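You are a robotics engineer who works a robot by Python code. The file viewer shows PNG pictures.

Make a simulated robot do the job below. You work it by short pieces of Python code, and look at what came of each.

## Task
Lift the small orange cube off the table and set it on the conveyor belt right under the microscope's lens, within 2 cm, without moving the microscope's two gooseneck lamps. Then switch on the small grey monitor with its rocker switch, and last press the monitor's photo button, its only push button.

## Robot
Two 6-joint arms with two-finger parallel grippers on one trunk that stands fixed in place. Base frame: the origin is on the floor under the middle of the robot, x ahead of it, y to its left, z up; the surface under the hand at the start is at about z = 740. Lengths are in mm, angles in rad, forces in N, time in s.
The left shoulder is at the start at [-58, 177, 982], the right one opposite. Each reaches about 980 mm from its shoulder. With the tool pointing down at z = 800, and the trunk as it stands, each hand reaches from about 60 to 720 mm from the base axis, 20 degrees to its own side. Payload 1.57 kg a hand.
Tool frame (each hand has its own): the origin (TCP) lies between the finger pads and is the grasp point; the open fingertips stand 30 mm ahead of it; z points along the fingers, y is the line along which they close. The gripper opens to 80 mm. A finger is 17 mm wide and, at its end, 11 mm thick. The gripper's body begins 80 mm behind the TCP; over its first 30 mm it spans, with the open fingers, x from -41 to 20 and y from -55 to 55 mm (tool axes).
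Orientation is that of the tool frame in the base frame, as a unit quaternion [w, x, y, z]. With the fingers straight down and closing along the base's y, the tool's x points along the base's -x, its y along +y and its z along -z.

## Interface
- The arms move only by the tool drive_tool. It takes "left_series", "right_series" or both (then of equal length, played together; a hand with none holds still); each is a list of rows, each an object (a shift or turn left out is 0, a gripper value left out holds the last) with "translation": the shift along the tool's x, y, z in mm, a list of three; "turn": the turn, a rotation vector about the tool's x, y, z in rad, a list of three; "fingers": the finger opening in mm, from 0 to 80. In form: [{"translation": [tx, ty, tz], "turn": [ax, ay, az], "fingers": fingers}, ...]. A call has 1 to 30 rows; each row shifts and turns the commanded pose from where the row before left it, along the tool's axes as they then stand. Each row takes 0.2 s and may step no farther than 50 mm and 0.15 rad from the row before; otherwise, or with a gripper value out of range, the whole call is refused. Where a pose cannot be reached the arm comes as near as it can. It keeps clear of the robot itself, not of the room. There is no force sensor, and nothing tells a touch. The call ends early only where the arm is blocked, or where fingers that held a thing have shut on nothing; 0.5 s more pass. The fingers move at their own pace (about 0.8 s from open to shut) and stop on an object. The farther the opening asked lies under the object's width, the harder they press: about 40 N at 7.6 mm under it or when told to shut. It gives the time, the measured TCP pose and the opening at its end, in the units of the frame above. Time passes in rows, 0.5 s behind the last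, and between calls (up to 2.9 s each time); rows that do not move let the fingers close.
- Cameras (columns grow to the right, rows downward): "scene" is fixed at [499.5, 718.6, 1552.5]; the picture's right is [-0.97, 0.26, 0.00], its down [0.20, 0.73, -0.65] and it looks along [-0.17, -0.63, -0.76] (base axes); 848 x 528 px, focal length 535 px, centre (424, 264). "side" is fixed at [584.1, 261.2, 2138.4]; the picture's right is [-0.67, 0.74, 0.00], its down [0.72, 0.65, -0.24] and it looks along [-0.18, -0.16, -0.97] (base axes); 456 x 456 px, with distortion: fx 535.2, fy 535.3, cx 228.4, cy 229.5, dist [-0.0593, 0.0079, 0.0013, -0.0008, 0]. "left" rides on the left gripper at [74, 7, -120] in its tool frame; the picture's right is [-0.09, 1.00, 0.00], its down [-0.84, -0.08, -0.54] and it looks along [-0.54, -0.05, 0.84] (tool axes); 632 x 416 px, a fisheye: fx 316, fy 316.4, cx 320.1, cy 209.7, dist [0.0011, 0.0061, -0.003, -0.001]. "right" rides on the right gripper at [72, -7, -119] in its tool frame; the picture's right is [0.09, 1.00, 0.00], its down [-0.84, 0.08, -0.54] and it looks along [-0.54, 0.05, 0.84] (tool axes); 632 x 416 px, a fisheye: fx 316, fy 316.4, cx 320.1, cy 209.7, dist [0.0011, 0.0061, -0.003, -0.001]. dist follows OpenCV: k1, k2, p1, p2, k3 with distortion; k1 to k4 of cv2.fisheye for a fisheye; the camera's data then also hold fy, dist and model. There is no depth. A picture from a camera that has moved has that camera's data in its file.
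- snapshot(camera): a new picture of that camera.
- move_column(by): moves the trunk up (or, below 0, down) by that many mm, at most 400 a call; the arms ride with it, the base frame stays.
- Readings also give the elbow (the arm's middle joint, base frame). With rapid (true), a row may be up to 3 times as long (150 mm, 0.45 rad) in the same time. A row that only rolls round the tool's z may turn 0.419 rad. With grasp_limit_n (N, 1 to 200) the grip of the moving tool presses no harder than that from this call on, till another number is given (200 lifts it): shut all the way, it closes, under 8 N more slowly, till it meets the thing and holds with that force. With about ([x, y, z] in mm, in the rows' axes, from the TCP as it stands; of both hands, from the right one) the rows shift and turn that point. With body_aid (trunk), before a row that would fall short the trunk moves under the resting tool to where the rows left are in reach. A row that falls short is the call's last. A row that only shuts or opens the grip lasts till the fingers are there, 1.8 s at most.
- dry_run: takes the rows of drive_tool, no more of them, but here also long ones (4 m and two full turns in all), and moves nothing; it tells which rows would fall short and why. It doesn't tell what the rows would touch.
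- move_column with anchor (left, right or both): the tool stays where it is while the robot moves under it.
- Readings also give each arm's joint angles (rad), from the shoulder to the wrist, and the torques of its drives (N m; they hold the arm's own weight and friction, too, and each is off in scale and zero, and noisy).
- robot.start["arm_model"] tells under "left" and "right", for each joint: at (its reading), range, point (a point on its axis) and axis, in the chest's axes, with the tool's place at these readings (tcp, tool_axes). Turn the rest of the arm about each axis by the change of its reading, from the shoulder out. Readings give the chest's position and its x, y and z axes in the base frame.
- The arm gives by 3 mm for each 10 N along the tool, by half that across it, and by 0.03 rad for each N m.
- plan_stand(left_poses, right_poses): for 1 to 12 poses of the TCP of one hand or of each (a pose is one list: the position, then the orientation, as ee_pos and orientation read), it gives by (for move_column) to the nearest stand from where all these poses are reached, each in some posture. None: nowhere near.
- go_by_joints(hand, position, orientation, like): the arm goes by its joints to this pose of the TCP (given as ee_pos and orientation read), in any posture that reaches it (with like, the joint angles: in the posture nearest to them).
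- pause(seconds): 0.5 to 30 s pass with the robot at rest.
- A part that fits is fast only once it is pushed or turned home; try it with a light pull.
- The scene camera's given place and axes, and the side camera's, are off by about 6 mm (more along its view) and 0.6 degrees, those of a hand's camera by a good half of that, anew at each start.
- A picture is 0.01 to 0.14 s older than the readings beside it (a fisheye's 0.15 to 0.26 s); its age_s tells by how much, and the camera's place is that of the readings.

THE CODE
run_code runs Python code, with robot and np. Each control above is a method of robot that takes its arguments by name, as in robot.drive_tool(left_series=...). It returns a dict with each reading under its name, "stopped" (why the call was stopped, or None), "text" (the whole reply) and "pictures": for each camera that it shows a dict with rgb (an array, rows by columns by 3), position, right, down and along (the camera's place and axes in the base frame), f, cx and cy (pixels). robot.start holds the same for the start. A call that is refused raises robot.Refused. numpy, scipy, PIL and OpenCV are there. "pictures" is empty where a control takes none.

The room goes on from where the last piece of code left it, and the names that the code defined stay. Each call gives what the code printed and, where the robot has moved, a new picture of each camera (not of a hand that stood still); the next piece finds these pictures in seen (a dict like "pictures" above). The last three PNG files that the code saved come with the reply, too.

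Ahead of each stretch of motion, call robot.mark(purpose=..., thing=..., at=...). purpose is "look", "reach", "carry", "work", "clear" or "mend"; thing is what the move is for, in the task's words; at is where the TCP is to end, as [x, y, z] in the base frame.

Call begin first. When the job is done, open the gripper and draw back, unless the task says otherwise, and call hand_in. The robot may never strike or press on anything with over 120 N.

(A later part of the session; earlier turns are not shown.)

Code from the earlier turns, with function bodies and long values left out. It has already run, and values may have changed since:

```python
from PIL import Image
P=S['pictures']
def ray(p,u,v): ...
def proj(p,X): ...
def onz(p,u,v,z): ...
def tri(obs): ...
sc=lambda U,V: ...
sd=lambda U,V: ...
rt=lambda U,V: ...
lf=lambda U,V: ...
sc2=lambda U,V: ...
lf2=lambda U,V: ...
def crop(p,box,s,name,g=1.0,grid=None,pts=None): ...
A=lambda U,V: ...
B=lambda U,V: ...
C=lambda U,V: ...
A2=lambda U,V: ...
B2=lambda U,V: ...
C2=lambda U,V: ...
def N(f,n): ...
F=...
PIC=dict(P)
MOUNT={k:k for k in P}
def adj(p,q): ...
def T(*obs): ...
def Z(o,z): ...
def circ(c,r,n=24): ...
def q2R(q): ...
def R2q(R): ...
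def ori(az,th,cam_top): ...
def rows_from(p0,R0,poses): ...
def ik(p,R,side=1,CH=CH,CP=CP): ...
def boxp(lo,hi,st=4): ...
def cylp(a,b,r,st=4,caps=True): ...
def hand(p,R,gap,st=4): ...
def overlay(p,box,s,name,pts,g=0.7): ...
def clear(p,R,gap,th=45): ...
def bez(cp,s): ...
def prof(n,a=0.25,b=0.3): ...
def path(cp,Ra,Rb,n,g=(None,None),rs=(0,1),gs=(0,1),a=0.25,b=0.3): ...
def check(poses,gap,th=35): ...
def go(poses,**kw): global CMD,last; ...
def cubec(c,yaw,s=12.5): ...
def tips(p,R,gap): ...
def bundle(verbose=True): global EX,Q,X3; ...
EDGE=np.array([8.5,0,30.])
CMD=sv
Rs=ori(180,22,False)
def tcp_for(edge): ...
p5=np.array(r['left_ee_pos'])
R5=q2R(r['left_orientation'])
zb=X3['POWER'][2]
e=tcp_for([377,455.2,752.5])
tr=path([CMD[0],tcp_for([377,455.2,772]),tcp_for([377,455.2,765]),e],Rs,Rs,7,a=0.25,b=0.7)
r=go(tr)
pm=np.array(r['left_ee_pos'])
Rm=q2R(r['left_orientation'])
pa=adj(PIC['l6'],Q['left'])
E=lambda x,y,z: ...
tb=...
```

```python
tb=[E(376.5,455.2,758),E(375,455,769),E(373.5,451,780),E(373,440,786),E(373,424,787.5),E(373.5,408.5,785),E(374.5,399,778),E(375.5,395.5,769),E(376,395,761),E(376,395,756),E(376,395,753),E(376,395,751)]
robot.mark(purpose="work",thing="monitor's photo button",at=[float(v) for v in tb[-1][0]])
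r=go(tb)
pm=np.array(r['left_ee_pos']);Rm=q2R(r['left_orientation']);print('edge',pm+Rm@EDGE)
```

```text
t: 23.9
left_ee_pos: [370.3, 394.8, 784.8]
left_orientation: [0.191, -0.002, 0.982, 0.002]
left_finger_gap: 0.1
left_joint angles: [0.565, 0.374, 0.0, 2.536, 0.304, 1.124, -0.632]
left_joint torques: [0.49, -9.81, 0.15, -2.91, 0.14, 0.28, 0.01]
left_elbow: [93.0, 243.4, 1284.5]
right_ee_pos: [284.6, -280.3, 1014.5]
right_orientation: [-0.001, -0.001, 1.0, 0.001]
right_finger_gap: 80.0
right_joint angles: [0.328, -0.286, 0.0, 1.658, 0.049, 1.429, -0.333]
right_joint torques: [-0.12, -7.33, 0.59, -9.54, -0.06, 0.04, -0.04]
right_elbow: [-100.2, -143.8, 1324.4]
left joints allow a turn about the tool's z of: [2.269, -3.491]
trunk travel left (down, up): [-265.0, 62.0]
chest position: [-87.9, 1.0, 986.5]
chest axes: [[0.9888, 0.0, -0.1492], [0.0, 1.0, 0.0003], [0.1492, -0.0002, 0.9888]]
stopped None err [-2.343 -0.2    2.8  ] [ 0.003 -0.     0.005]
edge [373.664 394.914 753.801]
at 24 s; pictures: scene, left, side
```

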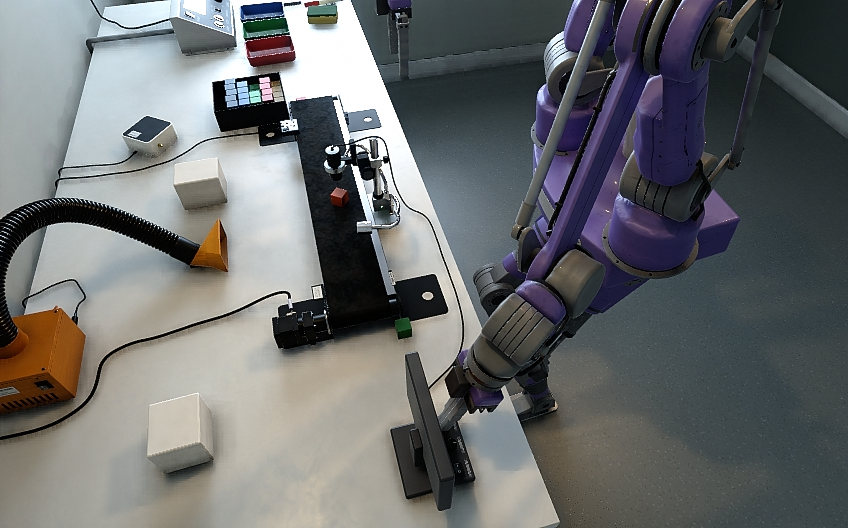

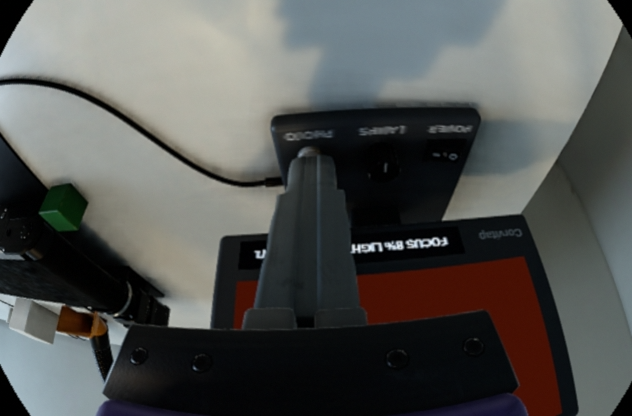

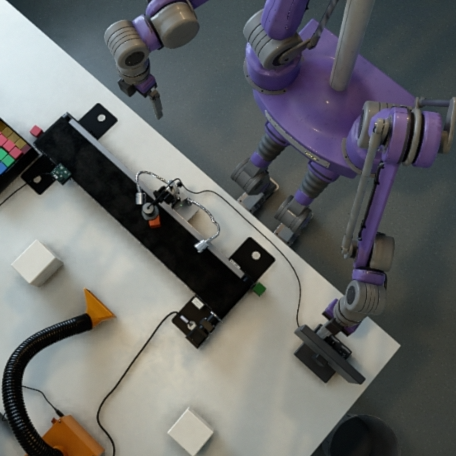

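```python
end=CMD[0]+[-70,0,135]
tr=path([CMD[0],CMD[0]+[-8,0,50],end],Rs,Rs,9,g=(0,80),gs=(0.4,1),a=0.35,b=0.4)
robot.mark(purpose="clear",thing="monitor's photo button",at=[float(v) for v in end])
r=go(tr)
```

```text
t: 26.2
left_ee_pos: [302.6, 392.9, 917.1]
left_orientation: [0.192, -0.002, 0.981, -0.001]
left_finger_gap: 80.2
left_joint angles: [0.709, -0.11, 0.0, 2.112, 0.37, 1.173, -0.78]
left_joint torques: [1.09, -7.58, 0.28, -7.03, 0.19, -0.32, 0.06]
left_elbow: [-34.4, 153.6, 1323.3]
right_ee_pos: [285.1, -280.0, 1014.5]
right_orientation: [-0.001, -0.001, 1.0, 0.001]
right_finger_gap: 80.0
right_joint angles: [0.328, -0.286, 0.0, 1.656, 0.047, 1.429, -0.333]
right_joint torques: [0.19, -7.35, 0.43, -9.26, -0.01, 0.0, -0.1]
right_elbow: [-100.2, -143.8, 1324.4]
left joints allow a turn about the tool's z of: [2.094, -3.665]
trunk travel left (down, up): [-265.0, 62.0]
chest position: [-87.5, 1.2, 986.4]
chest axes: [[0.9887, 0.0, -0.1498], [0.0, 1.0, 0.0], [0.1498, 0.0, 0.9887]]
stopped None err [-0.043 -2.1    0.1  ] [-0.003 -0.003  0.004]
at 26 s; pictures: scene, left, side
```

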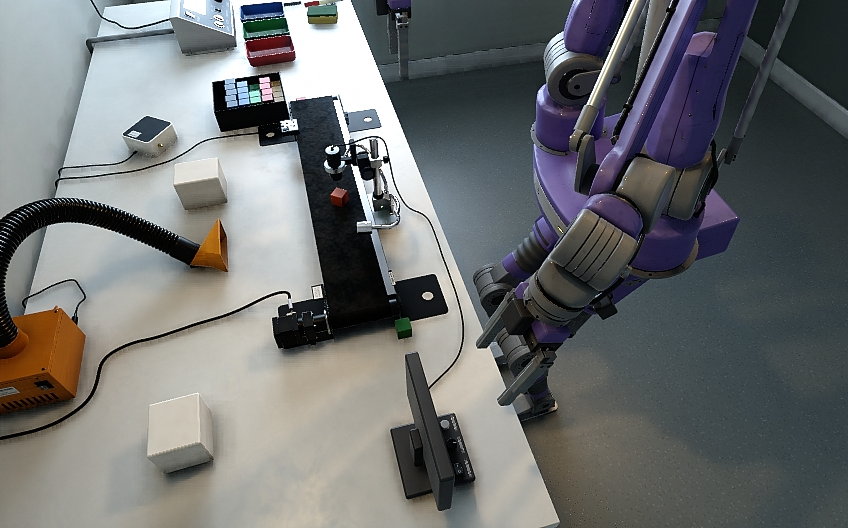

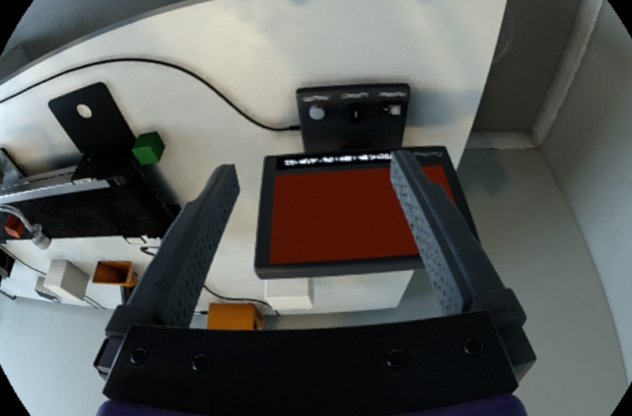

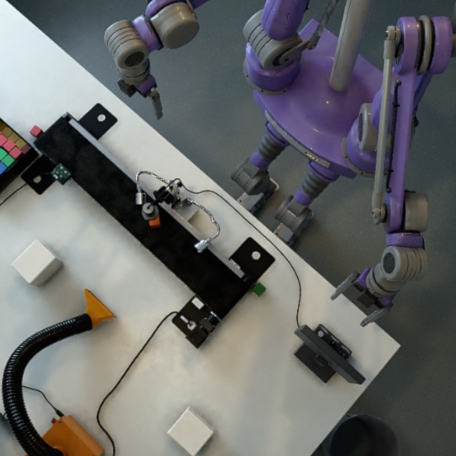

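```python
def pair(k,box,s,name):
    o=[]
    for p in (P[k],seen[k]):
        crop(p,box,s,name,0.6,20);o.append(np.array(Image.open(name)))
    Image.fromarray(np.hstack(o)).save(name)
pair('side',(70,155,235,330),4,'a.png')
pair('scene',(300,120,490,520),3,'b.png')
Image.fromarray(seen['left']['rgb']).crop((270,140,400,180)).rotate(180).resize((1300,400),Image.LANCZOS).save('c.png')
print('cube to lens, horizontal mm',np.linalg.norm((X3['cube2']-X3['lensb'])[:2]))
```

```text
cube to lens, horizontal mm 2.29325580145203
at 26 s; pictures: a.png, b.png, c.png
```

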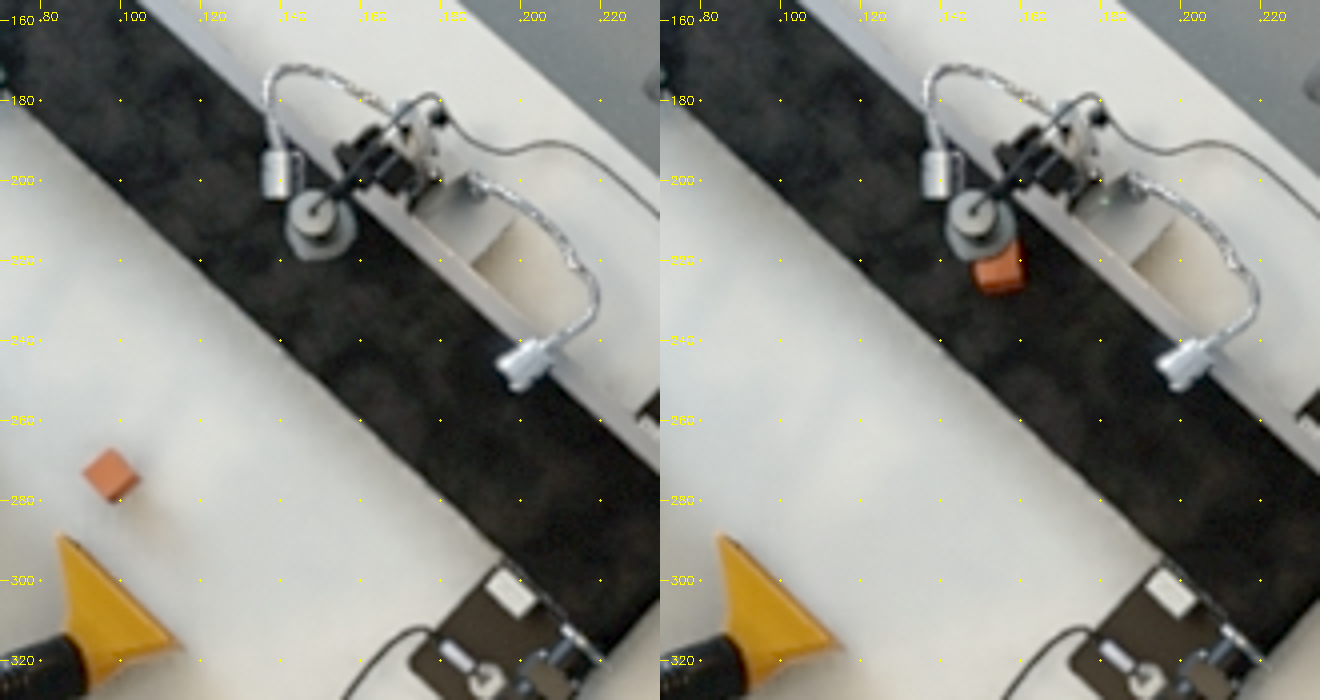

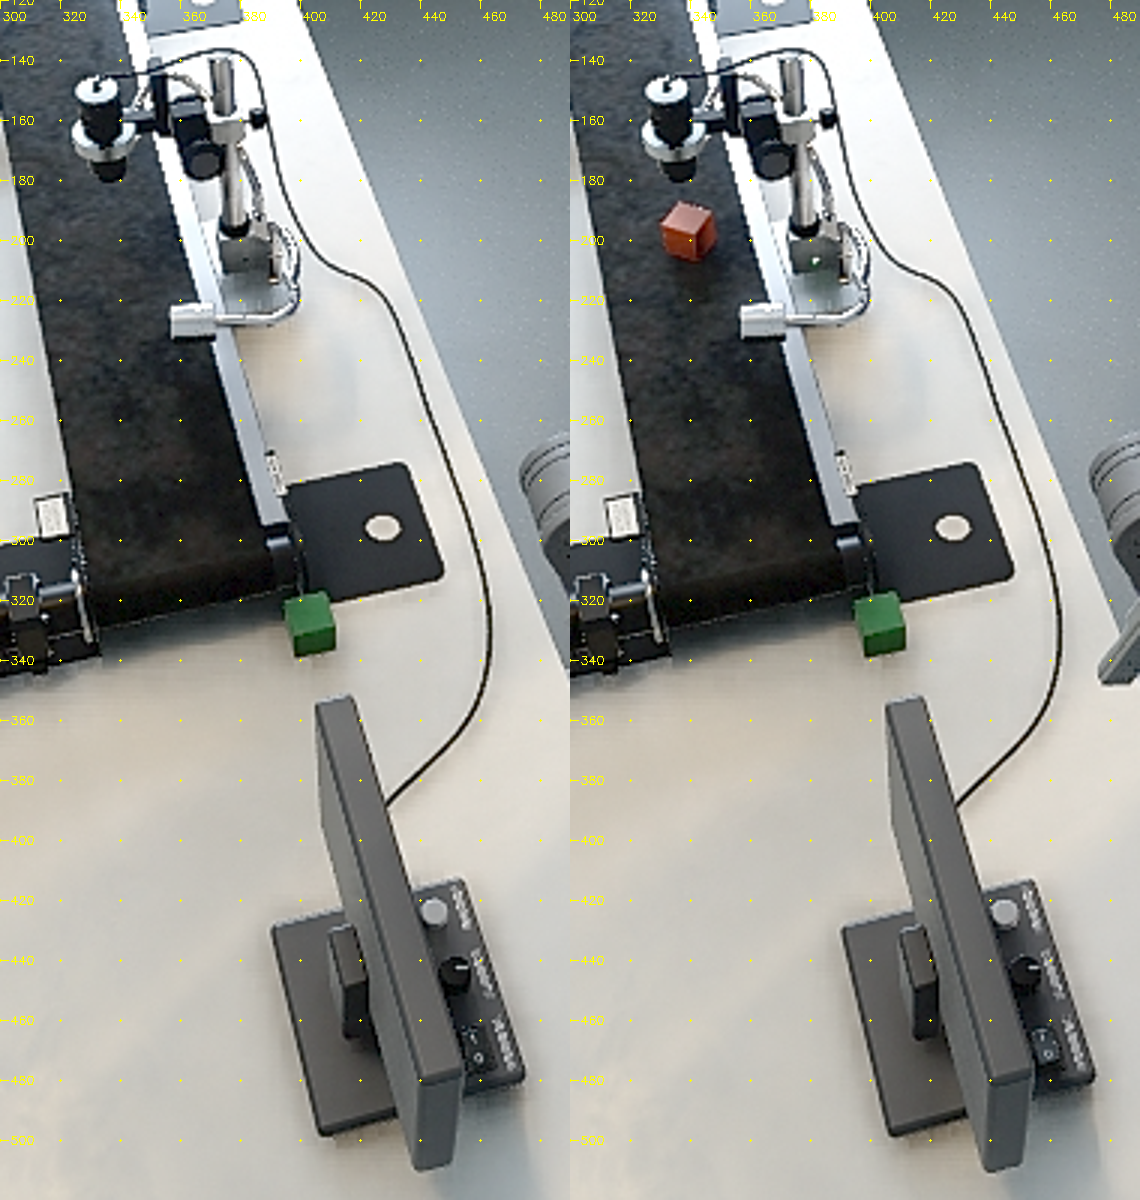

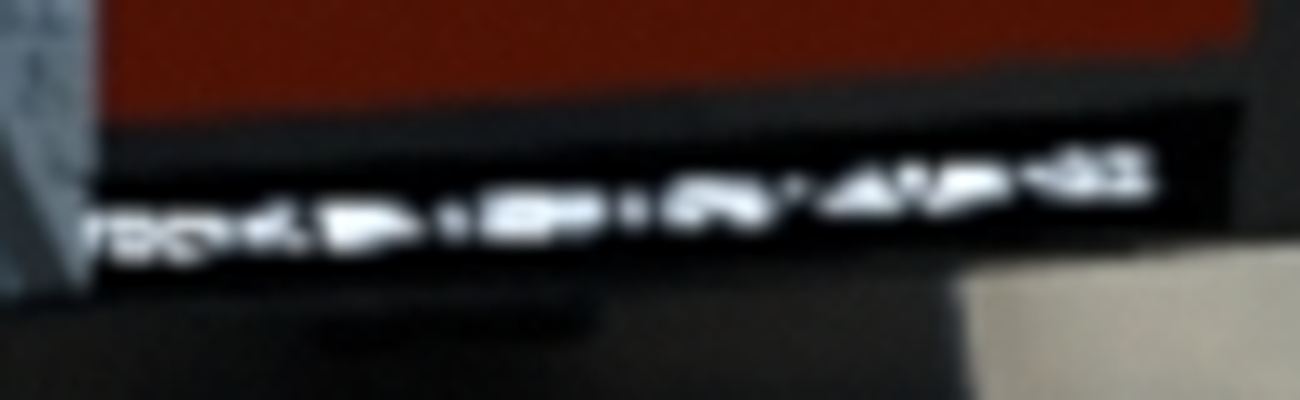

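Request:
hand_in()

```text
Handed in.
```

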